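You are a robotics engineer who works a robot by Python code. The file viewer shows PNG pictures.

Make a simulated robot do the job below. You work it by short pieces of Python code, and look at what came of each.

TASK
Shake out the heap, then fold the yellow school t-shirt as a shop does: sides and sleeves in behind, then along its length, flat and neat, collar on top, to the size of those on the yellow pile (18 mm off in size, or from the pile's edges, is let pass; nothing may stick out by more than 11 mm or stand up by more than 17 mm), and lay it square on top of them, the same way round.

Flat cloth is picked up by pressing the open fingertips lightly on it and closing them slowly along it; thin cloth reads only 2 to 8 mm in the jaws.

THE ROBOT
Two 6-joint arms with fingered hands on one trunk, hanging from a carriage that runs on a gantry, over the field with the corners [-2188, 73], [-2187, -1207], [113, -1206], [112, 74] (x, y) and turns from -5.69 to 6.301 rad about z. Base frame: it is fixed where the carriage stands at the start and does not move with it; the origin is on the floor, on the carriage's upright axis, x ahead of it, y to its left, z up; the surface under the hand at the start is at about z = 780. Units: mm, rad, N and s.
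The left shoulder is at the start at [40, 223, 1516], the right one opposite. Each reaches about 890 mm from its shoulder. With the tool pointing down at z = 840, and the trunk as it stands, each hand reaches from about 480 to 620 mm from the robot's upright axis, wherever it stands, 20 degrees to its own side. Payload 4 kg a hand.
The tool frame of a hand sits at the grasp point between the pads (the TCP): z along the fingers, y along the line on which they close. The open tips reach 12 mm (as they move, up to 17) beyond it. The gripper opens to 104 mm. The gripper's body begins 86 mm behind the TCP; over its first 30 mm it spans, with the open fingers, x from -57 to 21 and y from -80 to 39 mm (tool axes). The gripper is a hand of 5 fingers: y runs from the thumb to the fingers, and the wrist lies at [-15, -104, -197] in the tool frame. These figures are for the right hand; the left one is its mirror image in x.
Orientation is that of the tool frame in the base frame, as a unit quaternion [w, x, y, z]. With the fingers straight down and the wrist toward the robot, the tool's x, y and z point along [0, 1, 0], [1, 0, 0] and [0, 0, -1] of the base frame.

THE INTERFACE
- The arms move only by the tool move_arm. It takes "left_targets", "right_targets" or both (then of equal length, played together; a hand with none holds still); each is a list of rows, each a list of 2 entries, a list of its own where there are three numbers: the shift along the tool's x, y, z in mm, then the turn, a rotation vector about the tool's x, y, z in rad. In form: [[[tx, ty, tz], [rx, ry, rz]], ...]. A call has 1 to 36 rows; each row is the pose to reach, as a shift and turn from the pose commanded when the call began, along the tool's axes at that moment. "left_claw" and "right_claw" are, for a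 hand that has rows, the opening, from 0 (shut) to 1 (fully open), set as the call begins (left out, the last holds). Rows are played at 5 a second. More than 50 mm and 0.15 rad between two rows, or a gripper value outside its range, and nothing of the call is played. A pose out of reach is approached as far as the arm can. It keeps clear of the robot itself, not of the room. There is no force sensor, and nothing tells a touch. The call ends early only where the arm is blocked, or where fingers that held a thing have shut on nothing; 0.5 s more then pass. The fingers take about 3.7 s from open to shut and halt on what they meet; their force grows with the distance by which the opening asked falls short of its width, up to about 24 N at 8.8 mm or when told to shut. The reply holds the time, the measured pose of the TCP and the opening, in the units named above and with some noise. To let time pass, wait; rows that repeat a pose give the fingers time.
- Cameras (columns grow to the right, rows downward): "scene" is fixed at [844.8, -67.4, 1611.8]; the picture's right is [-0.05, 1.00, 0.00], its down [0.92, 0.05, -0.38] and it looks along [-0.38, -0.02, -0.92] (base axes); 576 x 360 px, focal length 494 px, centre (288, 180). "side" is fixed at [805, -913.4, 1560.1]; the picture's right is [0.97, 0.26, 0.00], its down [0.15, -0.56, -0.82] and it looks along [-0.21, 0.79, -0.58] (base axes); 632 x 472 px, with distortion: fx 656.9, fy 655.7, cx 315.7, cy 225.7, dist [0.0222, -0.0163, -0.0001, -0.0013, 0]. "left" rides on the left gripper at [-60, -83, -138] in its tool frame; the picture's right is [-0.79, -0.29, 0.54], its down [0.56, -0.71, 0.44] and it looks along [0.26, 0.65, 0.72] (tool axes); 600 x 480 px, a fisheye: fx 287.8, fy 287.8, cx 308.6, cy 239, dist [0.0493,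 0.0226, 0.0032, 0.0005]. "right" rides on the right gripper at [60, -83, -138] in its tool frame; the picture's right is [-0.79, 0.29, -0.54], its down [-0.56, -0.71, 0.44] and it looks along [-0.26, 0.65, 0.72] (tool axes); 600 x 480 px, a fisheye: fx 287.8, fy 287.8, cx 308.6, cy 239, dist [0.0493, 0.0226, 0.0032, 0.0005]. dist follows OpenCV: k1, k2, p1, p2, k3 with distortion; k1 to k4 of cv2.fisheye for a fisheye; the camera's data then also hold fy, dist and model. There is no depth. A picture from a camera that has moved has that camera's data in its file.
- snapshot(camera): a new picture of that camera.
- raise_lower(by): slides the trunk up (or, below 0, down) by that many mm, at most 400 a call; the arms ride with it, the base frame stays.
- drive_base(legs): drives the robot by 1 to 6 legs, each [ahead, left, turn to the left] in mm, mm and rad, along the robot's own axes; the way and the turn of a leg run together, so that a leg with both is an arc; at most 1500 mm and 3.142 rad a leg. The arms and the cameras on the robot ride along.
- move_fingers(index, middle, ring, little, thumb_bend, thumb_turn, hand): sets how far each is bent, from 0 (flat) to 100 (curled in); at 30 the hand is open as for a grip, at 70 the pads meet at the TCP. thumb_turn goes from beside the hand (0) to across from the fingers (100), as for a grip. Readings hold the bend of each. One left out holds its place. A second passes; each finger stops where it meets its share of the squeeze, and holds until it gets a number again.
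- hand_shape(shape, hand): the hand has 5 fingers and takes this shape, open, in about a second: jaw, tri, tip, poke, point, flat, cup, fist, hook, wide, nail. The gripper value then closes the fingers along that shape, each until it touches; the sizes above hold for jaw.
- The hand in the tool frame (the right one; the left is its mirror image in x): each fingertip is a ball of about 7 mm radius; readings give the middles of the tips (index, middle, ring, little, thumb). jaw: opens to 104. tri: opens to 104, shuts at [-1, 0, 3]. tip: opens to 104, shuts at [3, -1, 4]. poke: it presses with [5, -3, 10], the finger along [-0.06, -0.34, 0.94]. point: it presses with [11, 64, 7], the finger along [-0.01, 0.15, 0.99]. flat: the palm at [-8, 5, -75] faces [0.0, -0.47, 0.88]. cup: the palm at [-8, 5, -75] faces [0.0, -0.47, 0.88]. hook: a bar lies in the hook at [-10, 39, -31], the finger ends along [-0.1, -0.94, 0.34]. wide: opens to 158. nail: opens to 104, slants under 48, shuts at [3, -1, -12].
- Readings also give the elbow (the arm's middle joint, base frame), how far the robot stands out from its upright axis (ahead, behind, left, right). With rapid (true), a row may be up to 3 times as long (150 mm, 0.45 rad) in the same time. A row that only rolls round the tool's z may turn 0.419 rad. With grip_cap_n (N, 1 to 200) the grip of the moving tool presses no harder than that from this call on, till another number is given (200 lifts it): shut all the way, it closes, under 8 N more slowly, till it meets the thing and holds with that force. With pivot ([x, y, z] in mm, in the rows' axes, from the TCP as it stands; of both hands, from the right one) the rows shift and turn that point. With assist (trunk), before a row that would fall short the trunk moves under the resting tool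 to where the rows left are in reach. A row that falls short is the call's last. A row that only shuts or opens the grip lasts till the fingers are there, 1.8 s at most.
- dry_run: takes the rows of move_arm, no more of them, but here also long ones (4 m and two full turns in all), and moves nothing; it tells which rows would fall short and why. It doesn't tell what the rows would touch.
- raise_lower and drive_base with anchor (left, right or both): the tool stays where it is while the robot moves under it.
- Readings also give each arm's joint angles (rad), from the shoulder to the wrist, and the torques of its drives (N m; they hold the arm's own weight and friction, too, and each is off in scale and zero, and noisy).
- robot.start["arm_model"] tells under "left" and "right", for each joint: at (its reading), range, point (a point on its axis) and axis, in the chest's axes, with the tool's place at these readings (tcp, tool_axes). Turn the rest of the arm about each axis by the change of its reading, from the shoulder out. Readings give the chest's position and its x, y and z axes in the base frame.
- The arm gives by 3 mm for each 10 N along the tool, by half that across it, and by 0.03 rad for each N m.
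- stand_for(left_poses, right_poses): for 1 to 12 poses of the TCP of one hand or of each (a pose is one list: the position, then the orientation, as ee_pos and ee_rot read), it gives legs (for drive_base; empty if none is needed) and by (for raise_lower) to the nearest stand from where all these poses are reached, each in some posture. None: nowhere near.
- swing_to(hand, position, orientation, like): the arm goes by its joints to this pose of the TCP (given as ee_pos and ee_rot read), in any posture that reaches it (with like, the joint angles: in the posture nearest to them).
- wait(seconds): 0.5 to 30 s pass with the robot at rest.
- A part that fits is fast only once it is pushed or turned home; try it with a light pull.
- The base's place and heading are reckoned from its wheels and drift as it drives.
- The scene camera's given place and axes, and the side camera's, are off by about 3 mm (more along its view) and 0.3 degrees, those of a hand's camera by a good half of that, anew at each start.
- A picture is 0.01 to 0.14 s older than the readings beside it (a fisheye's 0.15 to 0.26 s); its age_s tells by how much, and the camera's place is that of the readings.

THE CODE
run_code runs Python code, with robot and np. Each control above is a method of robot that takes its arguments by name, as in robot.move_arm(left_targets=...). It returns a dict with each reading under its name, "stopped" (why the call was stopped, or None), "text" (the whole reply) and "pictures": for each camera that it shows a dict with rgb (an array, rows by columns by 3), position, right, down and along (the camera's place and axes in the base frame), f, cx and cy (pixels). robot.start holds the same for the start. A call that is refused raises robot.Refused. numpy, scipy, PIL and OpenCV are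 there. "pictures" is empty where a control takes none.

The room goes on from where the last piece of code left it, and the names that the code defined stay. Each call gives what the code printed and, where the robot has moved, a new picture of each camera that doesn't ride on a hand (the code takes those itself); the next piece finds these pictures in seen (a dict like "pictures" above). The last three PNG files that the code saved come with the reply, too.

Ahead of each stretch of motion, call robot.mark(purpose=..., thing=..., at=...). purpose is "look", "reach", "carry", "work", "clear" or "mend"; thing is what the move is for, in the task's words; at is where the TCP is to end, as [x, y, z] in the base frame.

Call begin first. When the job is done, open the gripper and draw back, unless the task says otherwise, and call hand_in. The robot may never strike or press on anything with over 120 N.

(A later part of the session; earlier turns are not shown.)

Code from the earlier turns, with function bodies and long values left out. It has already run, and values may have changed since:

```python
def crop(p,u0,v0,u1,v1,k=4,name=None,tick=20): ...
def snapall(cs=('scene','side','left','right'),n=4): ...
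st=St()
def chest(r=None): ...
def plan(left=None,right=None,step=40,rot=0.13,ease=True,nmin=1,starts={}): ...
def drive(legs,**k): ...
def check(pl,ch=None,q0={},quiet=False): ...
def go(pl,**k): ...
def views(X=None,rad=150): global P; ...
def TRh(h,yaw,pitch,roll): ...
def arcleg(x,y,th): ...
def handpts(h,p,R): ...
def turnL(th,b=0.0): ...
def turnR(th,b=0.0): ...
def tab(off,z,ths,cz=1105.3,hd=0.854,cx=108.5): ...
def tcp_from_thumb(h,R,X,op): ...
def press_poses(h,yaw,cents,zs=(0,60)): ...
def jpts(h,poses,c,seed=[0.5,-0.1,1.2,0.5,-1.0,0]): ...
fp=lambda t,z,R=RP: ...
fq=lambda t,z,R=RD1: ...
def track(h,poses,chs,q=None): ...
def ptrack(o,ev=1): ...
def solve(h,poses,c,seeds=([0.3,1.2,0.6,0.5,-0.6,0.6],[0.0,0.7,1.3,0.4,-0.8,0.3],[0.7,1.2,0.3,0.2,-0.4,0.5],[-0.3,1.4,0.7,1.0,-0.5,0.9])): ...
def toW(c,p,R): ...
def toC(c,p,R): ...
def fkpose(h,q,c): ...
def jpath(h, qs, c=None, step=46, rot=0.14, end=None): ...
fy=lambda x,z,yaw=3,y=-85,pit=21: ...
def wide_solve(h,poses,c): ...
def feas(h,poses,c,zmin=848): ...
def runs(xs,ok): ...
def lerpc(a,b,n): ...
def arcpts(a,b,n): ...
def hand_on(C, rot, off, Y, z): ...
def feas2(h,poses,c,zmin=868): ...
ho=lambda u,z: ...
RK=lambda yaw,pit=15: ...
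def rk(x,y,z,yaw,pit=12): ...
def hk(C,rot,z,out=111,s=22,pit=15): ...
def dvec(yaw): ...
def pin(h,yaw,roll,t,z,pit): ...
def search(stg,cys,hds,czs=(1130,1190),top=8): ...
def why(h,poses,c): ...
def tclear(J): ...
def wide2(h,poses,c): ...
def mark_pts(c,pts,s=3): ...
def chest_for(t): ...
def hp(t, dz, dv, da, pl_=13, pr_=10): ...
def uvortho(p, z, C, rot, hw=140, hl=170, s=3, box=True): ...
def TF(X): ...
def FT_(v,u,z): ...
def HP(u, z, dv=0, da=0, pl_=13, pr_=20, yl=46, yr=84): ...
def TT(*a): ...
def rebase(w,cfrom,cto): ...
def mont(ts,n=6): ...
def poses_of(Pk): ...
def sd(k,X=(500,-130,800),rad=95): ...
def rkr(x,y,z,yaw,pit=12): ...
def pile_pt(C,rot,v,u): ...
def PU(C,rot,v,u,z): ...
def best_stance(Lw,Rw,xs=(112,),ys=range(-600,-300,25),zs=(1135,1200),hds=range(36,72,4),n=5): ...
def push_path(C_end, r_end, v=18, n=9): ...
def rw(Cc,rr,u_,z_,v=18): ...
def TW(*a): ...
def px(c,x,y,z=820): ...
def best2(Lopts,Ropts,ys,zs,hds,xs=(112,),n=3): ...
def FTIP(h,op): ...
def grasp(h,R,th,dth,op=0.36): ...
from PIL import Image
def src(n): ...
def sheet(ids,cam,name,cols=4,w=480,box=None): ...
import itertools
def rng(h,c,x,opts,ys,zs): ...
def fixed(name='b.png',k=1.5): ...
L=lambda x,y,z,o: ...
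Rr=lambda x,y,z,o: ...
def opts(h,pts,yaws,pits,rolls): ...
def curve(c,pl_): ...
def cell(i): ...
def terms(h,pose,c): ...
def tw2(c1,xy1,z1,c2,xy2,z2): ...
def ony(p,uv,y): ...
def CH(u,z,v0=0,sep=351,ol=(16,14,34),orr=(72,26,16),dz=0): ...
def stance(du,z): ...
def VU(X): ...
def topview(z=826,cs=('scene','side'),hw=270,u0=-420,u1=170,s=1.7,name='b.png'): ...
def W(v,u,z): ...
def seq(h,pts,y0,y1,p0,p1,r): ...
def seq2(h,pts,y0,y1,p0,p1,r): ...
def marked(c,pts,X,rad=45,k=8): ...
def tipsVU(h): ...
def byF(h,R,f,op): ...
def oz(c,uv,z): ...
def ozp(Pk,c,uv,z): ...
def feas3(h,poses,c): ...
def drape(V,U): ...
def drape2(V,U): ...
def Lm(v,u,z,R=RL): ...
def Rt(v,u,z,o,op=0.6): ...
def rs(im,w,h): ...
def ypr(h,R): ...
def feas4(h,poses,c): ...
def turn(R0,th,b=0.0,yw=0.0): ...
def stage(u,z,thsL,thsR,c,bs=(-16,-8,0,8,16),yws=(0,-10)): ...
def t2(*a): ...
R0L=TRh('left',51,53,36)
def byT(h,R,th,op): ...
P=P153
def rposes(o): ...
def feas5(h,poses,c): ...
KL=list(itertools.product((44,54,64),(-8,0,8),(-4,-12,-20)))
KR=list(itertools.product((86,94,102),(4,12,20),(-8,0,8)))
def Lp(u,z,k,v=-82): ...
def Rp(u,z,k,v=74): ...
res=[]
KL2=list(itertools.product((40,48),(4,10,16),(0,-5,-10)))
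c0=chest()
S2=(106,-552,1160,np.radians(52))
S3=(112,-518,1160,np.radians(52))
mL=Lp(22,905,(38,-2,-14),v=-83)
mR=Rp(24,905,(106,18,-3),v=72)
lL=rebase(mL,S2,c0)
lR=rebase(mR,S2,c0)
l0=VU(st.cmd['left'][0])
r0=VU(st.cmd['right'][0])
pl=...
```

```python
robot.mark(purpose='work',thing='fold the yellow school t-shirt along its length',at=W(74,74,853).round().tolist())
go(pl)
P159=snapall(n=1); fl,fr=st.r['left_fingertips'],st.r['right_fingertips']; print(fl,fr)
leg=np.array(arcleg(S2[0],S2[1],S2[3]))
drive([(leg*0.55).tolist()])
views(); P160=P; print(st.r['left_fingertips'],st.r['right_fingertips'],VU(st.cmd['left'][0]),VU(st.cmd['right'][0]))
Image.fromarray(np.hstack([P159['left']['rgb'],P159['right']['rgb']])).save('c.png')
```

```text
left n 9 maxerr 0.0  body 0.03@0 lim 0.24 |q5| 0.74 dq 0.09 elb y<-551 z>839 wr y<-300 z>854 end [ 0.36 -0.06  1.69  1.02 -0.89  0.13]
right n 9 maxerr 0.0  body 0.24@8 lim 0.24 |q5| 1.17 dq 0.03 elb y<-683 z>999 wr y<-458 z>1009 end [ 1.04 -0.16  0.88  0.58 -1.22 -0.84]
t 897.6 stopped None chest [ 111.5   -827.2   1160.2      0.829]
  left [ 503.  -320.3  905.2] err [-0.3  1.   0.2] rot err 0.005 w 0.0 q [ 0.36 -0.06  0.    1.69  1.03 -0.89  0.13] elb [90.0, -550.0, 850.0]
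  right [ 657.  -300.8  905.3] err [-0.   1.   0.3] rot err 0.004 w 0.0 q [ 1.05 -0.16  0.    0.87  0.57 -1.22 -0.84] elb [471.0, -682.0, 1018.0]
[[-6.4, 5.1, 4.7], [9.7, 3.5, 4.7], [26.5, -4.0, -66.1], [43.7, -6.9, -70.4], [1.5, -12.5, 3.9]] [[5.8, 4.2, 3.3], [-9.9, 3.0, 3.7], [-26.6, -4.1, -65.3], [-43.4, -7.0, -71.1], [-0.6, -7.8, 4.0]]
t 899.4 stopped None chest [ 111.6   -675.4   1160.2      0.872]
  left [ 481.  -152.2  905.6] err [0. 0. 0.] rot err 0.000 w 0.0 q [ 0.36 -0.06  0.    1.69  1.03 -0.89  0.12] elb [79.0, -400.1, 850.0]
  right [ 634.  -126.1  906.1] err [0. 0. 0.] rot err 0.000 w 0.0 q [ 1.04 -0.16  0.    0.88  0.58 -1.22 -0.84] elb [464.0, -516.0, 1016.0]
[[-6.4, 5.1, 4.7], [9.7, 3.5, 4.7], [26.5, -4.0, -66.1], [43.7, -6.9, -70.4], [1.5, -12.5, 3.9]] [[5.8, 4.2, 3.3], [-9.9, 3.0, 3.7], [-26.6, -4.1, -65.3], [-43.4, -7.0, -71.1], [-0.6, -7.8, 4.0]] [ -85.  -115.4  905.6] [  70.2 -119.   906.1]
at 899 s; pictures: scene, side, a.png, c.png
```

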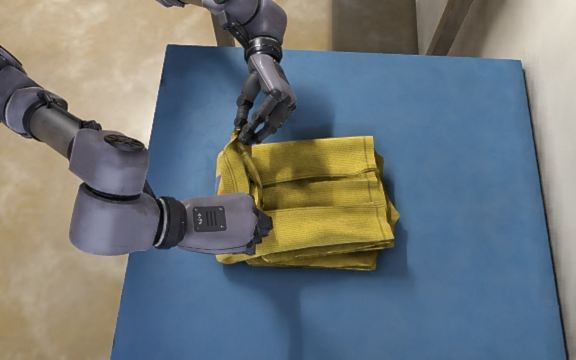

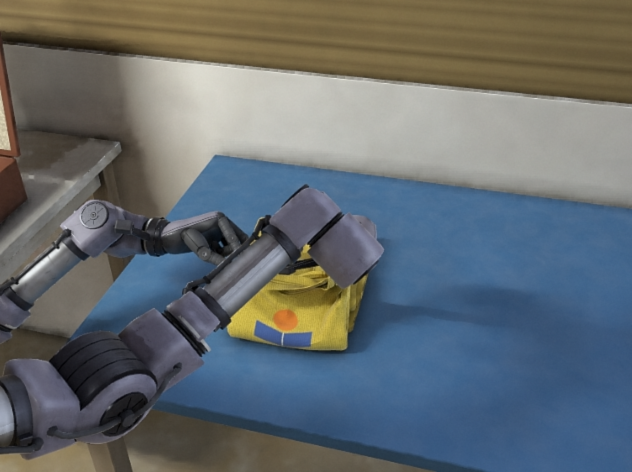

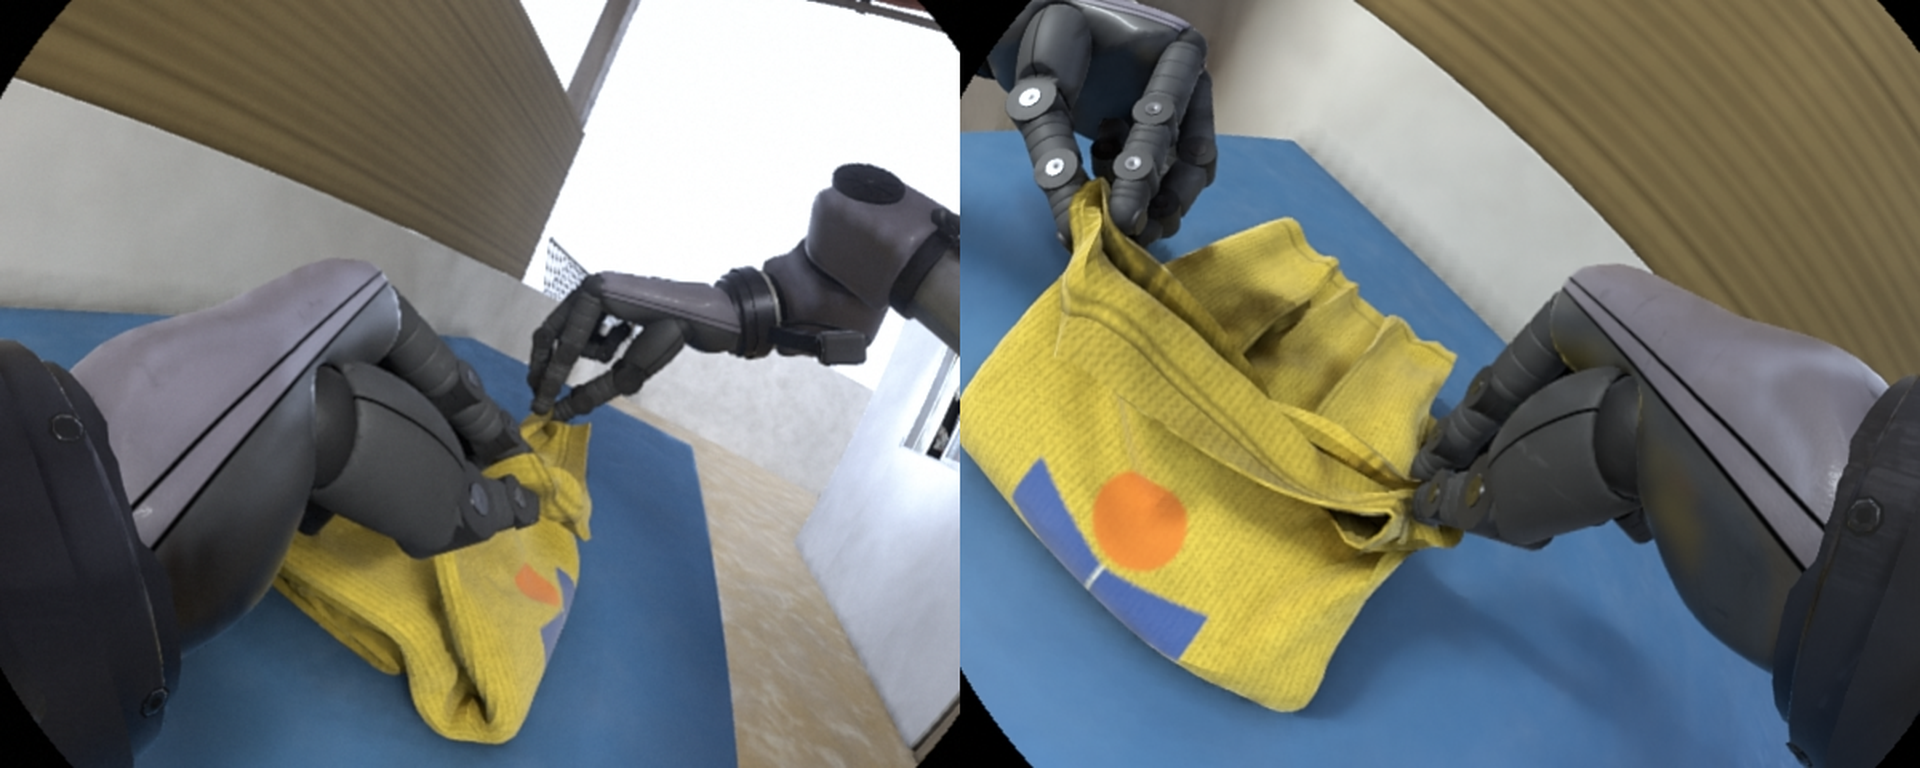

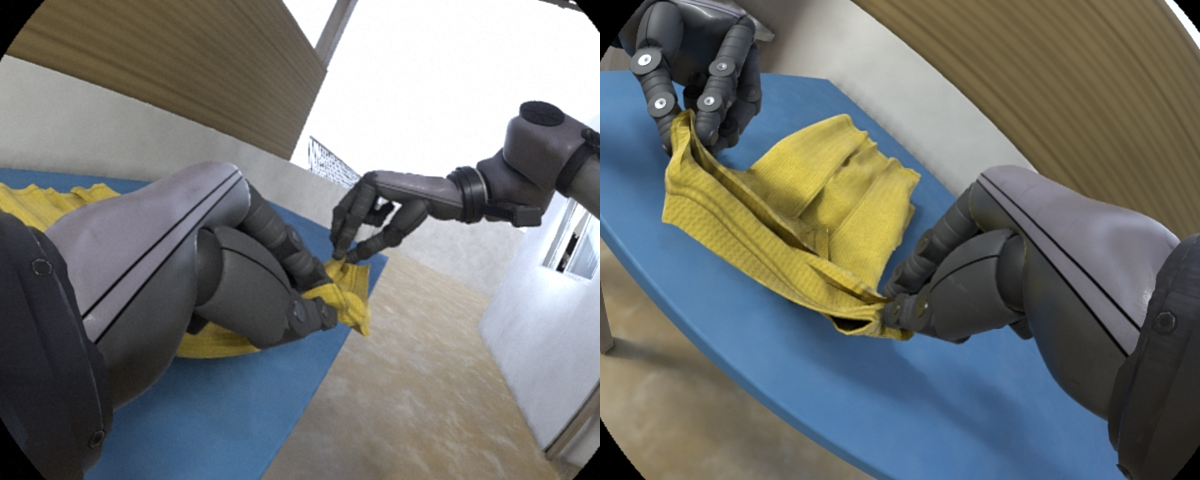

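```python
leg=np.array(arcleg(S2[0],S2[1],S2[3]))
drive([(leg*0.6).tolist()])
views(); P161=P; print(st.r['left_fingertips'],st.r['right_fingertips'],VU(st.cmd['left'][0]),VU(st.cmd['right'][0]))
Image.fromarray(np.hstack([crop(P160['scene'],200,110,420,290,4),crop(P['scene'],200,110,420,290,4)])).save('b.png')
```

```text
t 901.1 stopped None chest [ 109.3   -603.3   1160.2      0.895]
  left [466.9 -72.2 905. ] err [0. 0. 0.] rot err 0.000 w 0.0 q [ 0.36 -0.06  0.    1.69  1.03 -0.89  0.12] elb [70.0, -328.0, 850.0]
  right [619.4 -42.8 905.5] err [0. 0. 0.] rot err 0.000 w 0.0 q [ 1.04 -0.16  0.    0.88  0.58 -1.22 -0.84] elb [458.0, -436.0, 1016.0]
[[-6.4, 5.1, 4.7], [9.7, 3.5, 4.7], [26.5, -4.0, -66.1], [43.7, -6.9, -70.4], [1.5, -12.5, 3.9]] [[5.8, 4.2, 3.3], [-9.9, 3.0, 3.7], [-26.6, -4.1, -65.3], [-43.4, -7.0, -71.1], [-0.6, -7.8, 4.0]] [-83.6 -34.2 905. ] [ 71.8 -34.4 905.5]
at 901 s; pictures: scene, side, a.png, b.png
```

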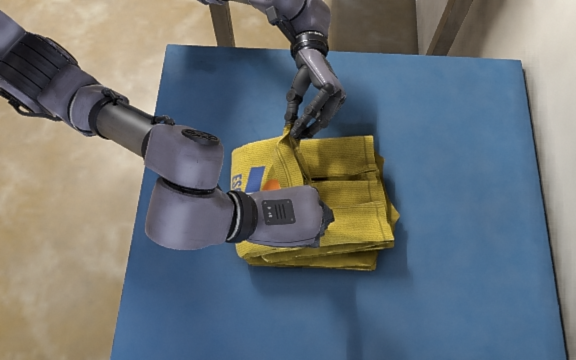

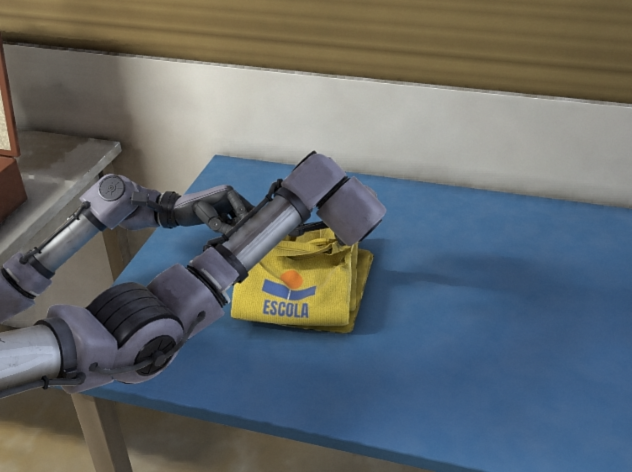

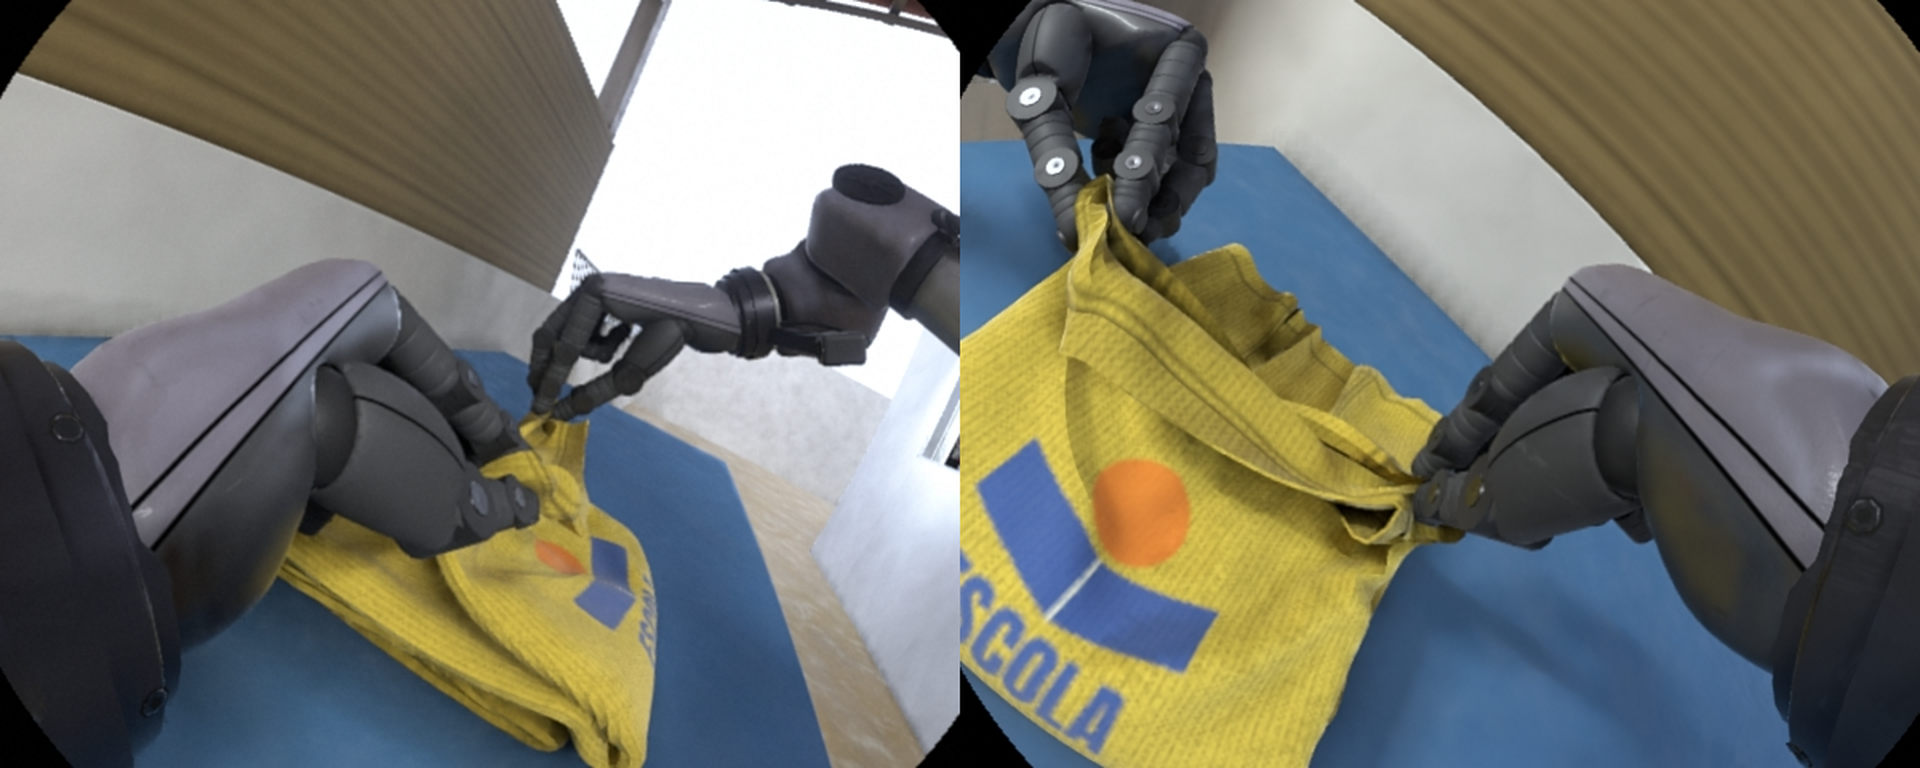

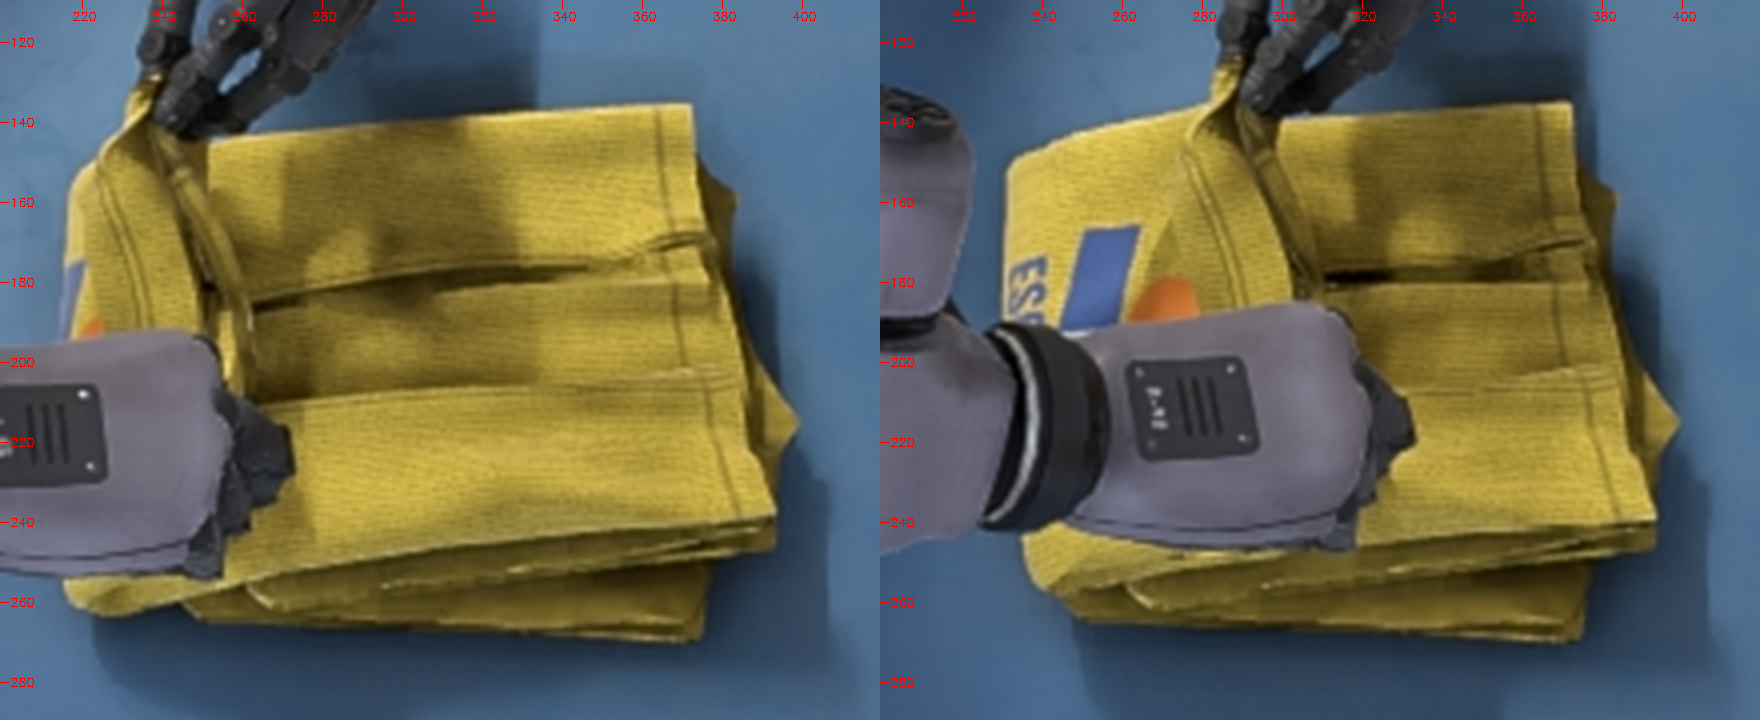

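```python
drive([arcleg(S2[0],S2[1],S2[3])])
print(VU(st.cmd['left'][0]),VU(st.cmd['right'][0]))
print(terms('left',st.cmd['left'],S3),terms('right',st.cmd['right'],S3))
if feas5('left',[st.cmd['left']],S3)[0]>0.04:
    drive([arcleg(S3[0],S3[1],S3[3])],anchor='both')
views(); P162=P; print(st.r['left_fingertips'],st.r['right_fingertips'],VU(st.cmd['left'][0]),VU(st.cmd['right'][0]))
topview(838,hw=170,u0=-200,u1=170,s=2.6)
```

```text
t 902.7 stopped None chest [ 105.5   -553.4   1160.2      0.908]
  left [456.1 -17.8 904.8] err [0. 0. 0.] rot err 0.000 w 0.0 q [ 0.36 -0.06  0.    1.69  1.03 -0.89  0.12] elb [63.0, -278.0, 850.0]
  right [608.2  13.7 905.3] err [0. 0. 0.] rot err 0.000 w 0.0 q [ 1.04 -0.16  0.    0.88  0.58 -1.22 -0.84] elb [452.0, -381.0, 1016.0]
[-83.8  21.3 904.8] [ 71.5  23.2 905.3]
m 0.12 lim 0.28 body 0.07 q [ 0.27 -0.13  1.81  0.95 -0.92  0.15] elb [  70 -280  839] wr [233 -14 916] m 0.25 lim 0.25 body 0.24 q [ 0.91 -0.15  1.16  0.56 -1.35 -0.78] elb [ 448 -366  974] wr [ 656 -140 1061]
t 904.1 stopped None chest [ 112.    -518.3   1160.2      0.908]
  left [455.9 -17.6 904.5] err [0. 0. 0.] rot err 0.000 w 0.0 q [ 0.27 -0.12  0.    1.81  0.96 -0.92  0.14] elb [69.0, -280.0, 840.0]
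  right [607.8  13.2 905.3] err [0. 0. 0.] rot err 0.000 w 0.0 q [ 0.91 -0.15  0.    1.16  0.56 -1.35 -0.78] elb [448.0, -366.0, 974.0]
[[-6.4, 5.1, 4.7], [9.7, 3.5, 4.7], [26.5, -4.0, -66.1], [43.7, -6.9, -70.4], [1.5, -12.5, 3.9]] [[5.8, 4.2, 3.3], [-9.9, 3.0, 3.7], [-26.6, -4.1, -65.3], [-43.4, -7.0, -71.1], [-0.6, -7.8, 4.0]] [-83.9  21.5 904.5] [ 71.   22.8 905.3]
at 904 s; pictures: scene, side, a.png, b.png
```

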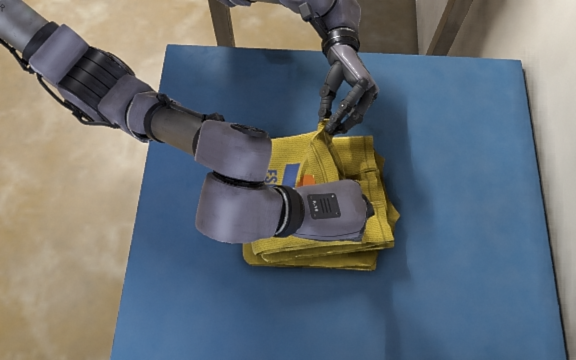

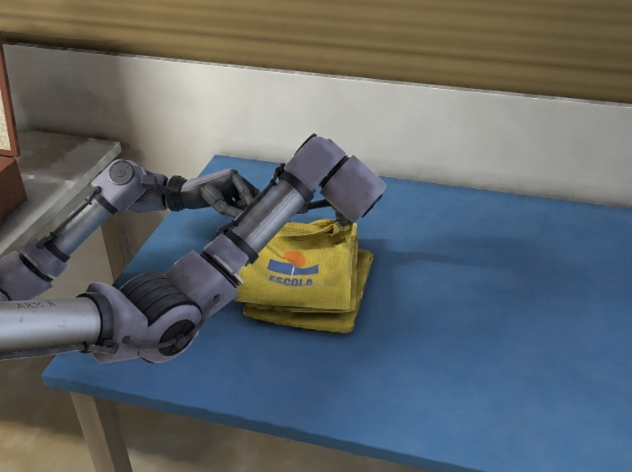

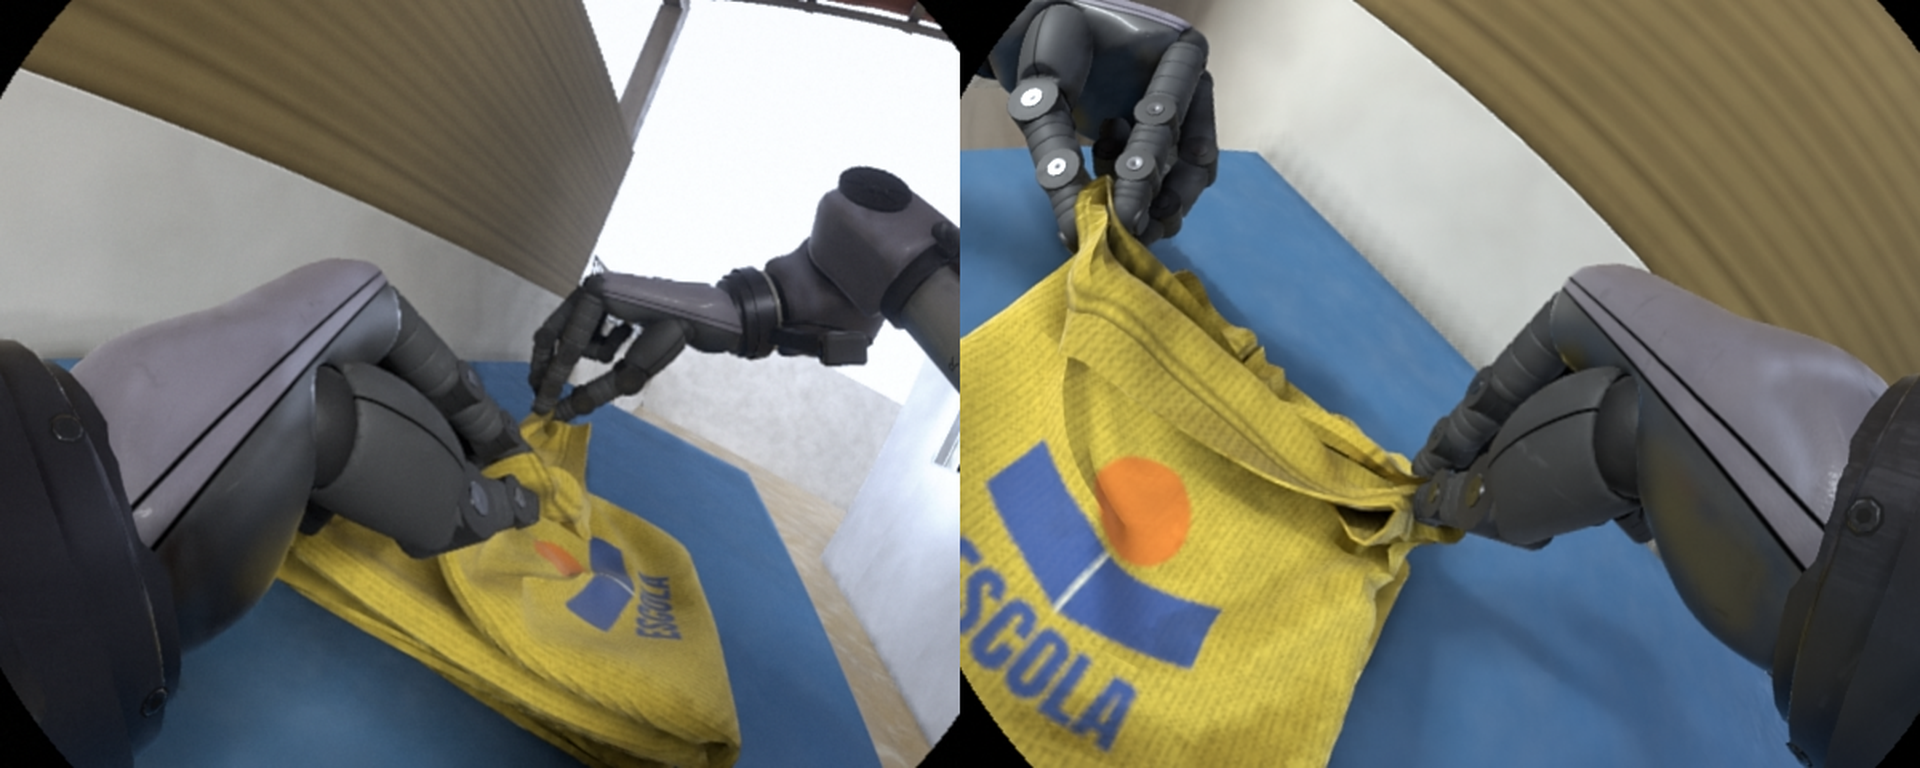

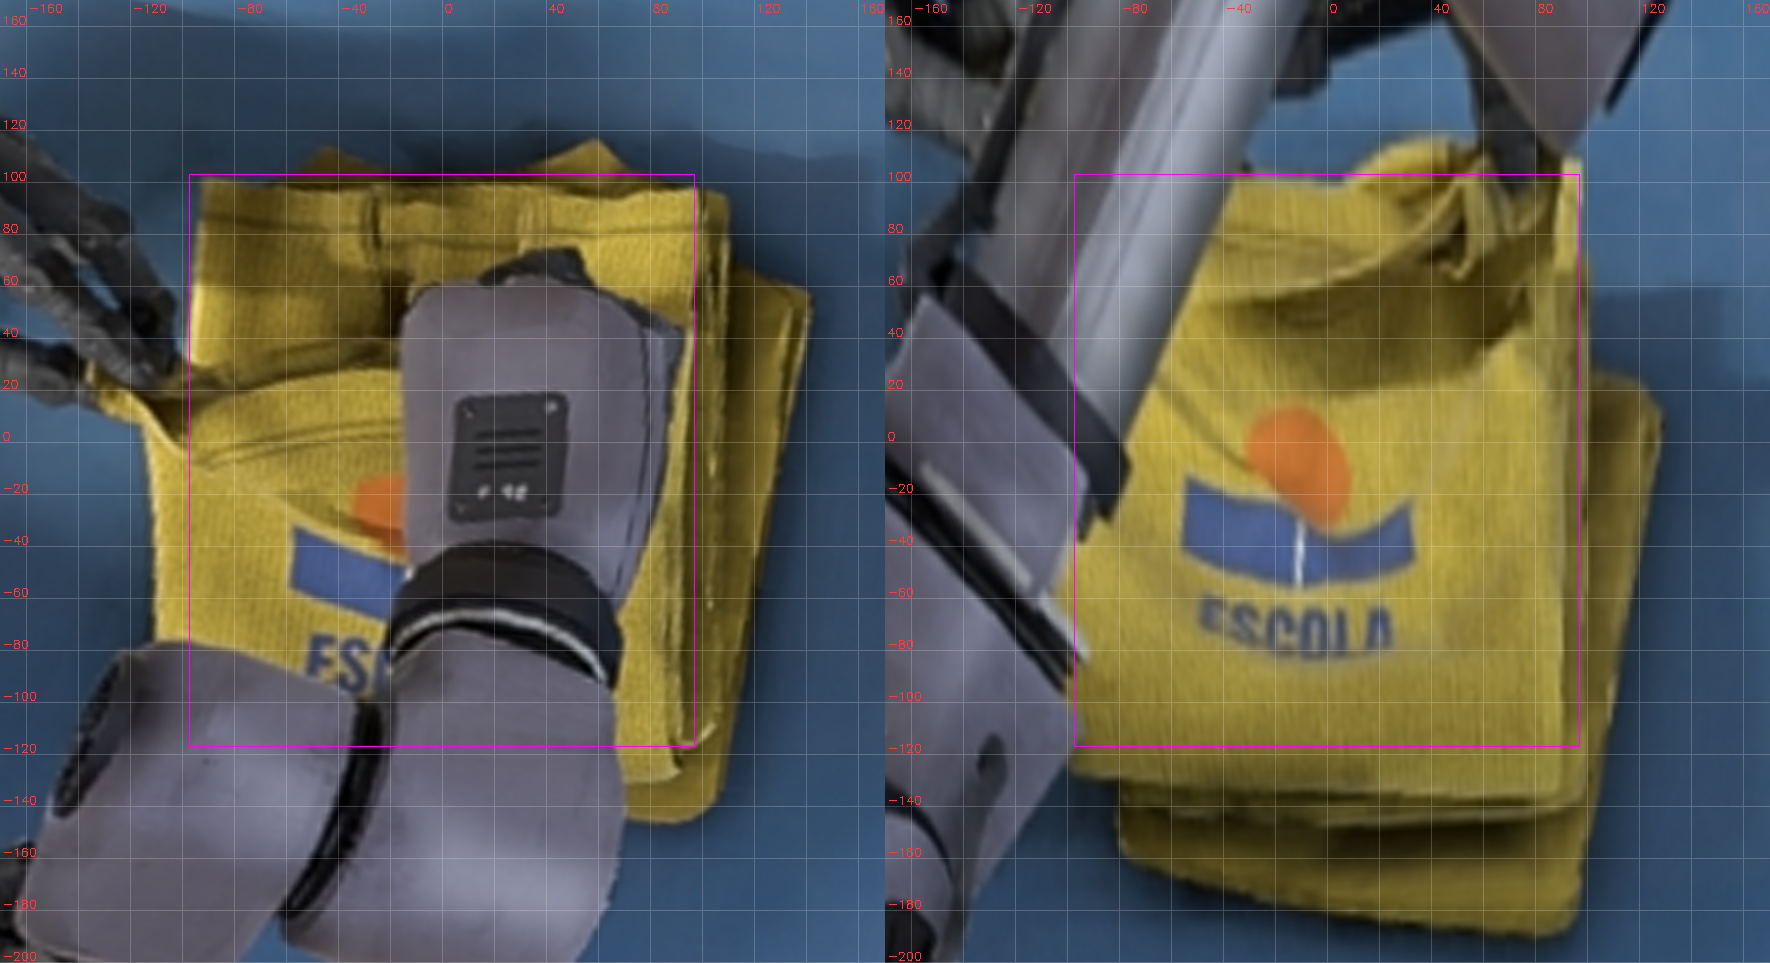

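```python
wl=[Lp(44,892,(42,3,-12),v=-78),Lp(58,872,(46,8,-10),v=-75),Lp(63,860,(48,11,-9),v=-75)]
wr=[Rp(44,892,(102,14,-2),v=77),Rp(57,872,(99,11,-1),v=80),Rp(62,860,(97,9,0),v=81)]
print([VU(t).round().tolist() for t in handpts('left',*wl[-1])])
go(plan(left=wl,right=wr,step=8,rot=0.05))
views(); P163=P; print(st.r['left_fingertips'],st.r['right_fingertips'])
topview(842,hw=170,u0=-200,u1=170,s=2.6)
```

```text
[[-128.0, 93.0, 862.0], [-139.0, 102.0, 851.0], [-107.0, 99.0, 856.0], [-120.0, 109.0, 847.0], [-103.0, 120.0, 864.0], [-117.0, 127.0, 851.0], [-156.0, 139.0, 859.0], [-180.0, 130.0, 861.0]]
left n 10 maxerr 0.0  body 0.05@9 lim 0.24 |q5| 0.91 dq 0.04 elb y<-272 z>840 wr y<-2 z>914 end [ 0.32 -0.16  1.7   0.63 -0.91  0.33]
right n 10 maxerr 0.0  body 0.18@9 lim 0.18 |q5| 1.11 dq 0.07 elb y<-331 z>978 wr y<-78 z>1039 end [ 1.11 -0.22  0.64  0.38 -1.11 -0.68]
t 910.2 stopped None chest [ 112.2   -517.9   1160.2      0.908]
  left [456.7  25.7 860.4] err [-0.1  0.9  0.4] rot err 0.003 w 0.0 q [ 0.32 -0.16  0.    1.7   0.63 -0.91  0.33] elb [87.0, -276.0, 847.0]
  right [610.5  54.2 860.6] err [0.4 0.6 0.6] rot err 0.003 w 0.0 q [ 1.11 -0.22  0.    0.64  0.38 -1.11 -0.68] elb [448.0, -330.0, 1038.0]
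[[-6.4, 5.1, 4.7], [9.7, 3.5, 4.7], [26.5, -4.0, -66.1], [43.7, -6.9, -70.4], [1.5, -12.5, 3.9]] [[5.8, 4.2, 3.3], [-9.9, 3.0, 3.7], [-26.6, -4.1, -65.3], [-43.4, -7.0, -71.1], [-0.6, -7.8, 4.0]]
at 910 s; pictures: scene, side, a.png, b.png
```

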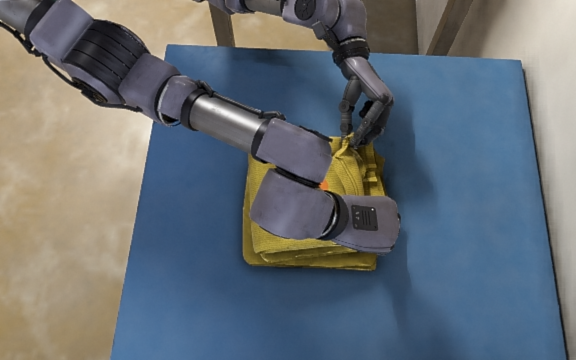

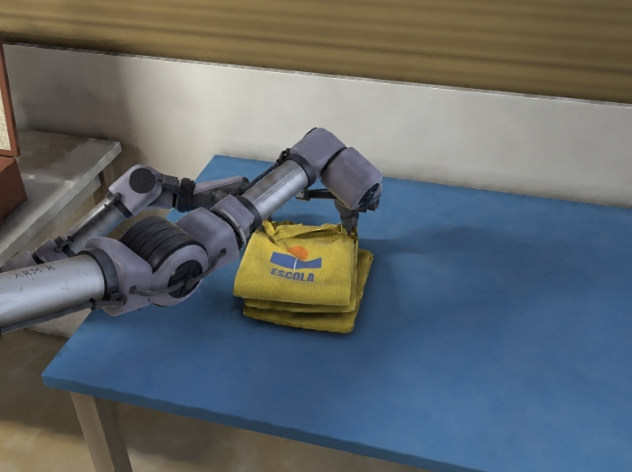

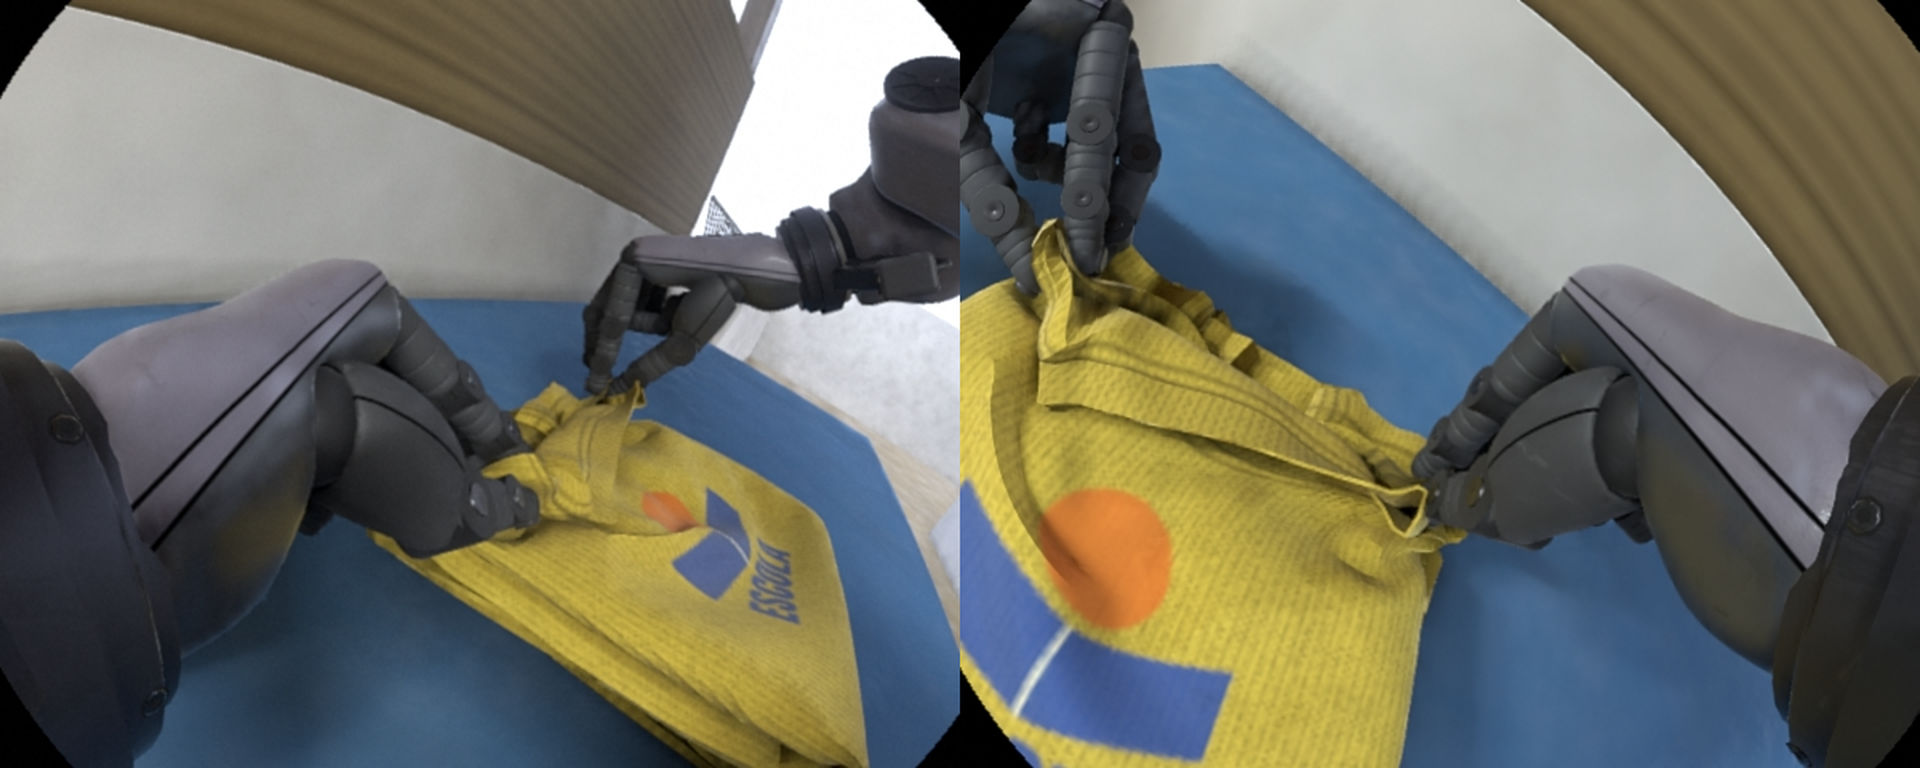

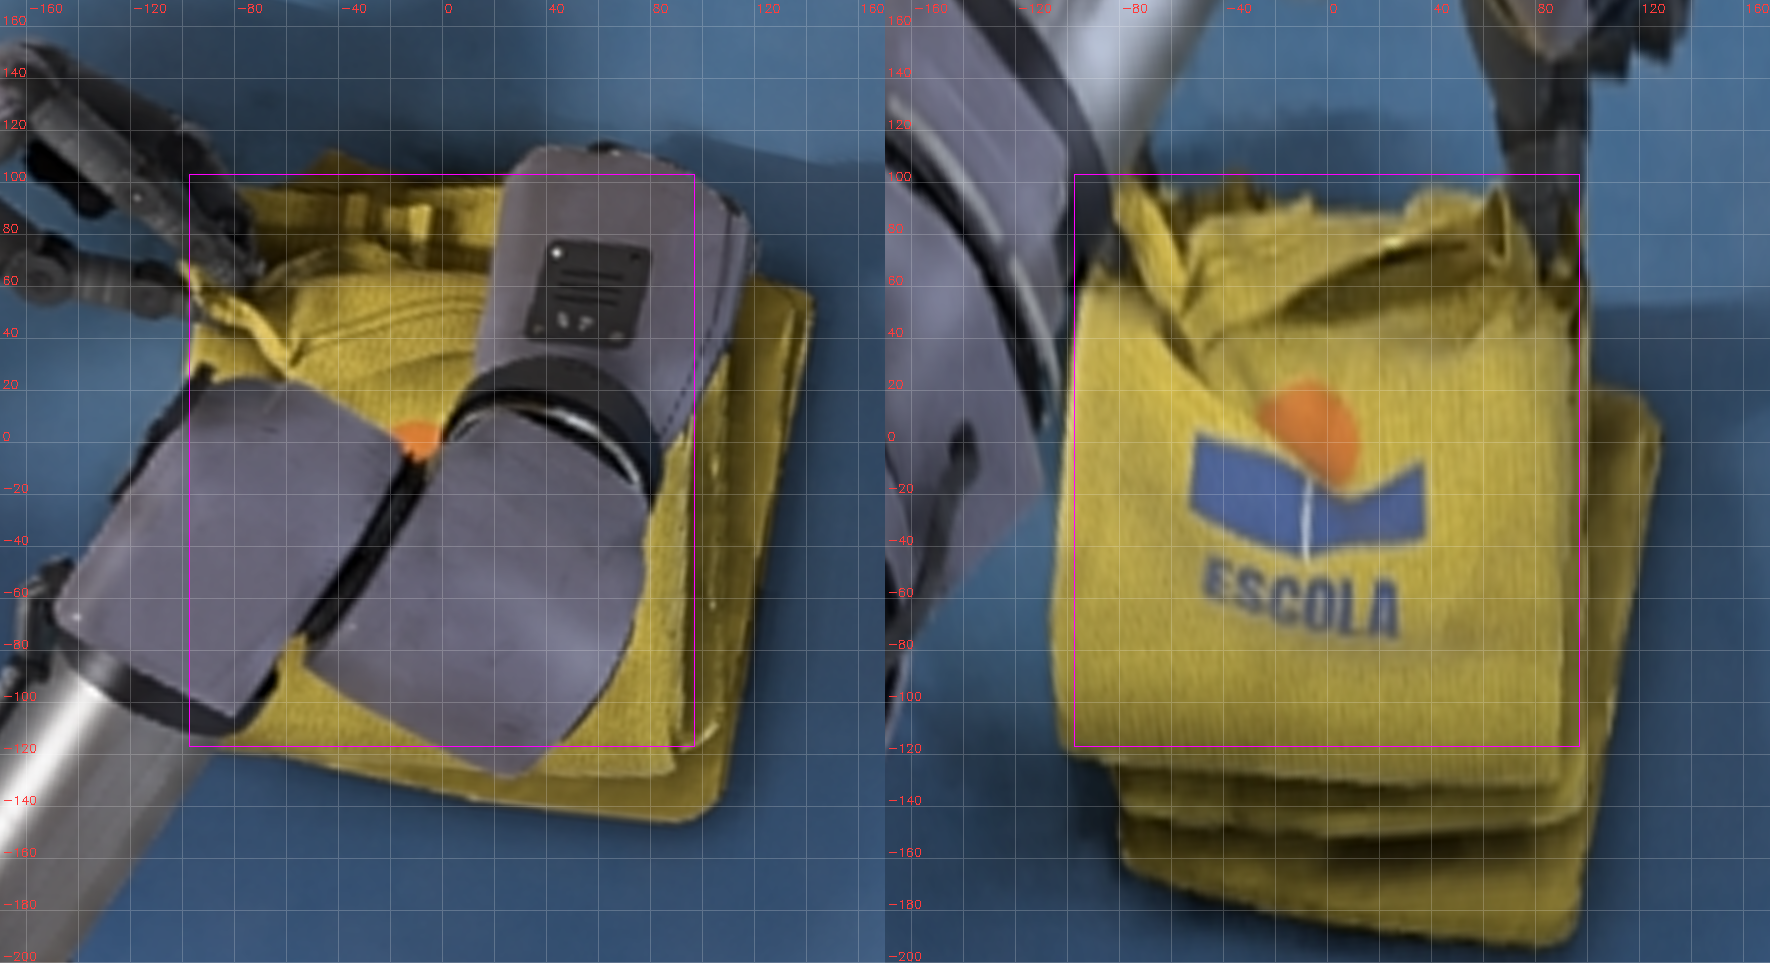

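```python
wl=[Lp(66,866,(48,11,-9),v=-74),Lp(70,860,(49,11,-9),v=-74)]
wr=[Rp(73,867,(97,11,0),v=82),Rp(81,858,(96,11,0),v=82)]
go(plan(left=wl,right=wr,step=6,rot=0.05))
views(); P164=P; print(st.r['left_fingertips'],st.r['right_fingertips'])
topview(842,hw=170,u0=-200,u1=170,s=2.6)
Image.fromarray(np.hstack([crop(P['side'],220,200,390,345,6),crop(P['left'],330,220,570,480,3)[np.minimum(np.arange(870),779)]])).save('c.png')
```

```text
left n 6 maxerr 0.0  body 0.05@0 lim 0.24 |q5| 0.91 dq 0.01 elb y<-268 z>847 wr y<4 z>915 end [ 0.34 -0.14  1.68  0.65 -0.91  0.35]
right n 6 maxerr 0.0  body 0.18@5 lim 0.18 |q5| 0.98 dq 0.06 elb y<-322 z>1038 wr y<-65 z>1032 end [ 1.19 -0.22  0.47  0.42 -0.98 -0.7 ]
t 912.0 stopped None chest [ 112.1   -518.    1160.2      0.908]
  left [456.4  31.8 860.6] err [-0.  -0.1  0.6] rot err 0.004 w 0.0 q [ 0.34 -0.14  0.    1.69  0.64 -0.91  0.35] elb [86.0, -269.0, 848.0]
  right [607.9  73.2 858.3] err [0.5 0.7 0.3] rot err 0.004 w 0.0 q [ 1.19 -0.22  0.    0.46  0.42 -0.97 -0.71] elb [451.0, -322.0, 1065.0]
[[-6.4, 5.1, 4.7], [9.7, 3.5, 4.7], [26.5, -4.0, -66.1], [43.7, -6.9, -70.4], [1.5, -12.5, 3.9]] [[5.8, 4.2, 3.3], [-9.9, 3.0, 3.7], [-26.6, -4.1, -65.3], [-43.4, -7.0, -71.1], [-0.6, -7.8, 4.0]]
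at 912 s; pictures: scene, side, a.png, b.png, c.png
```

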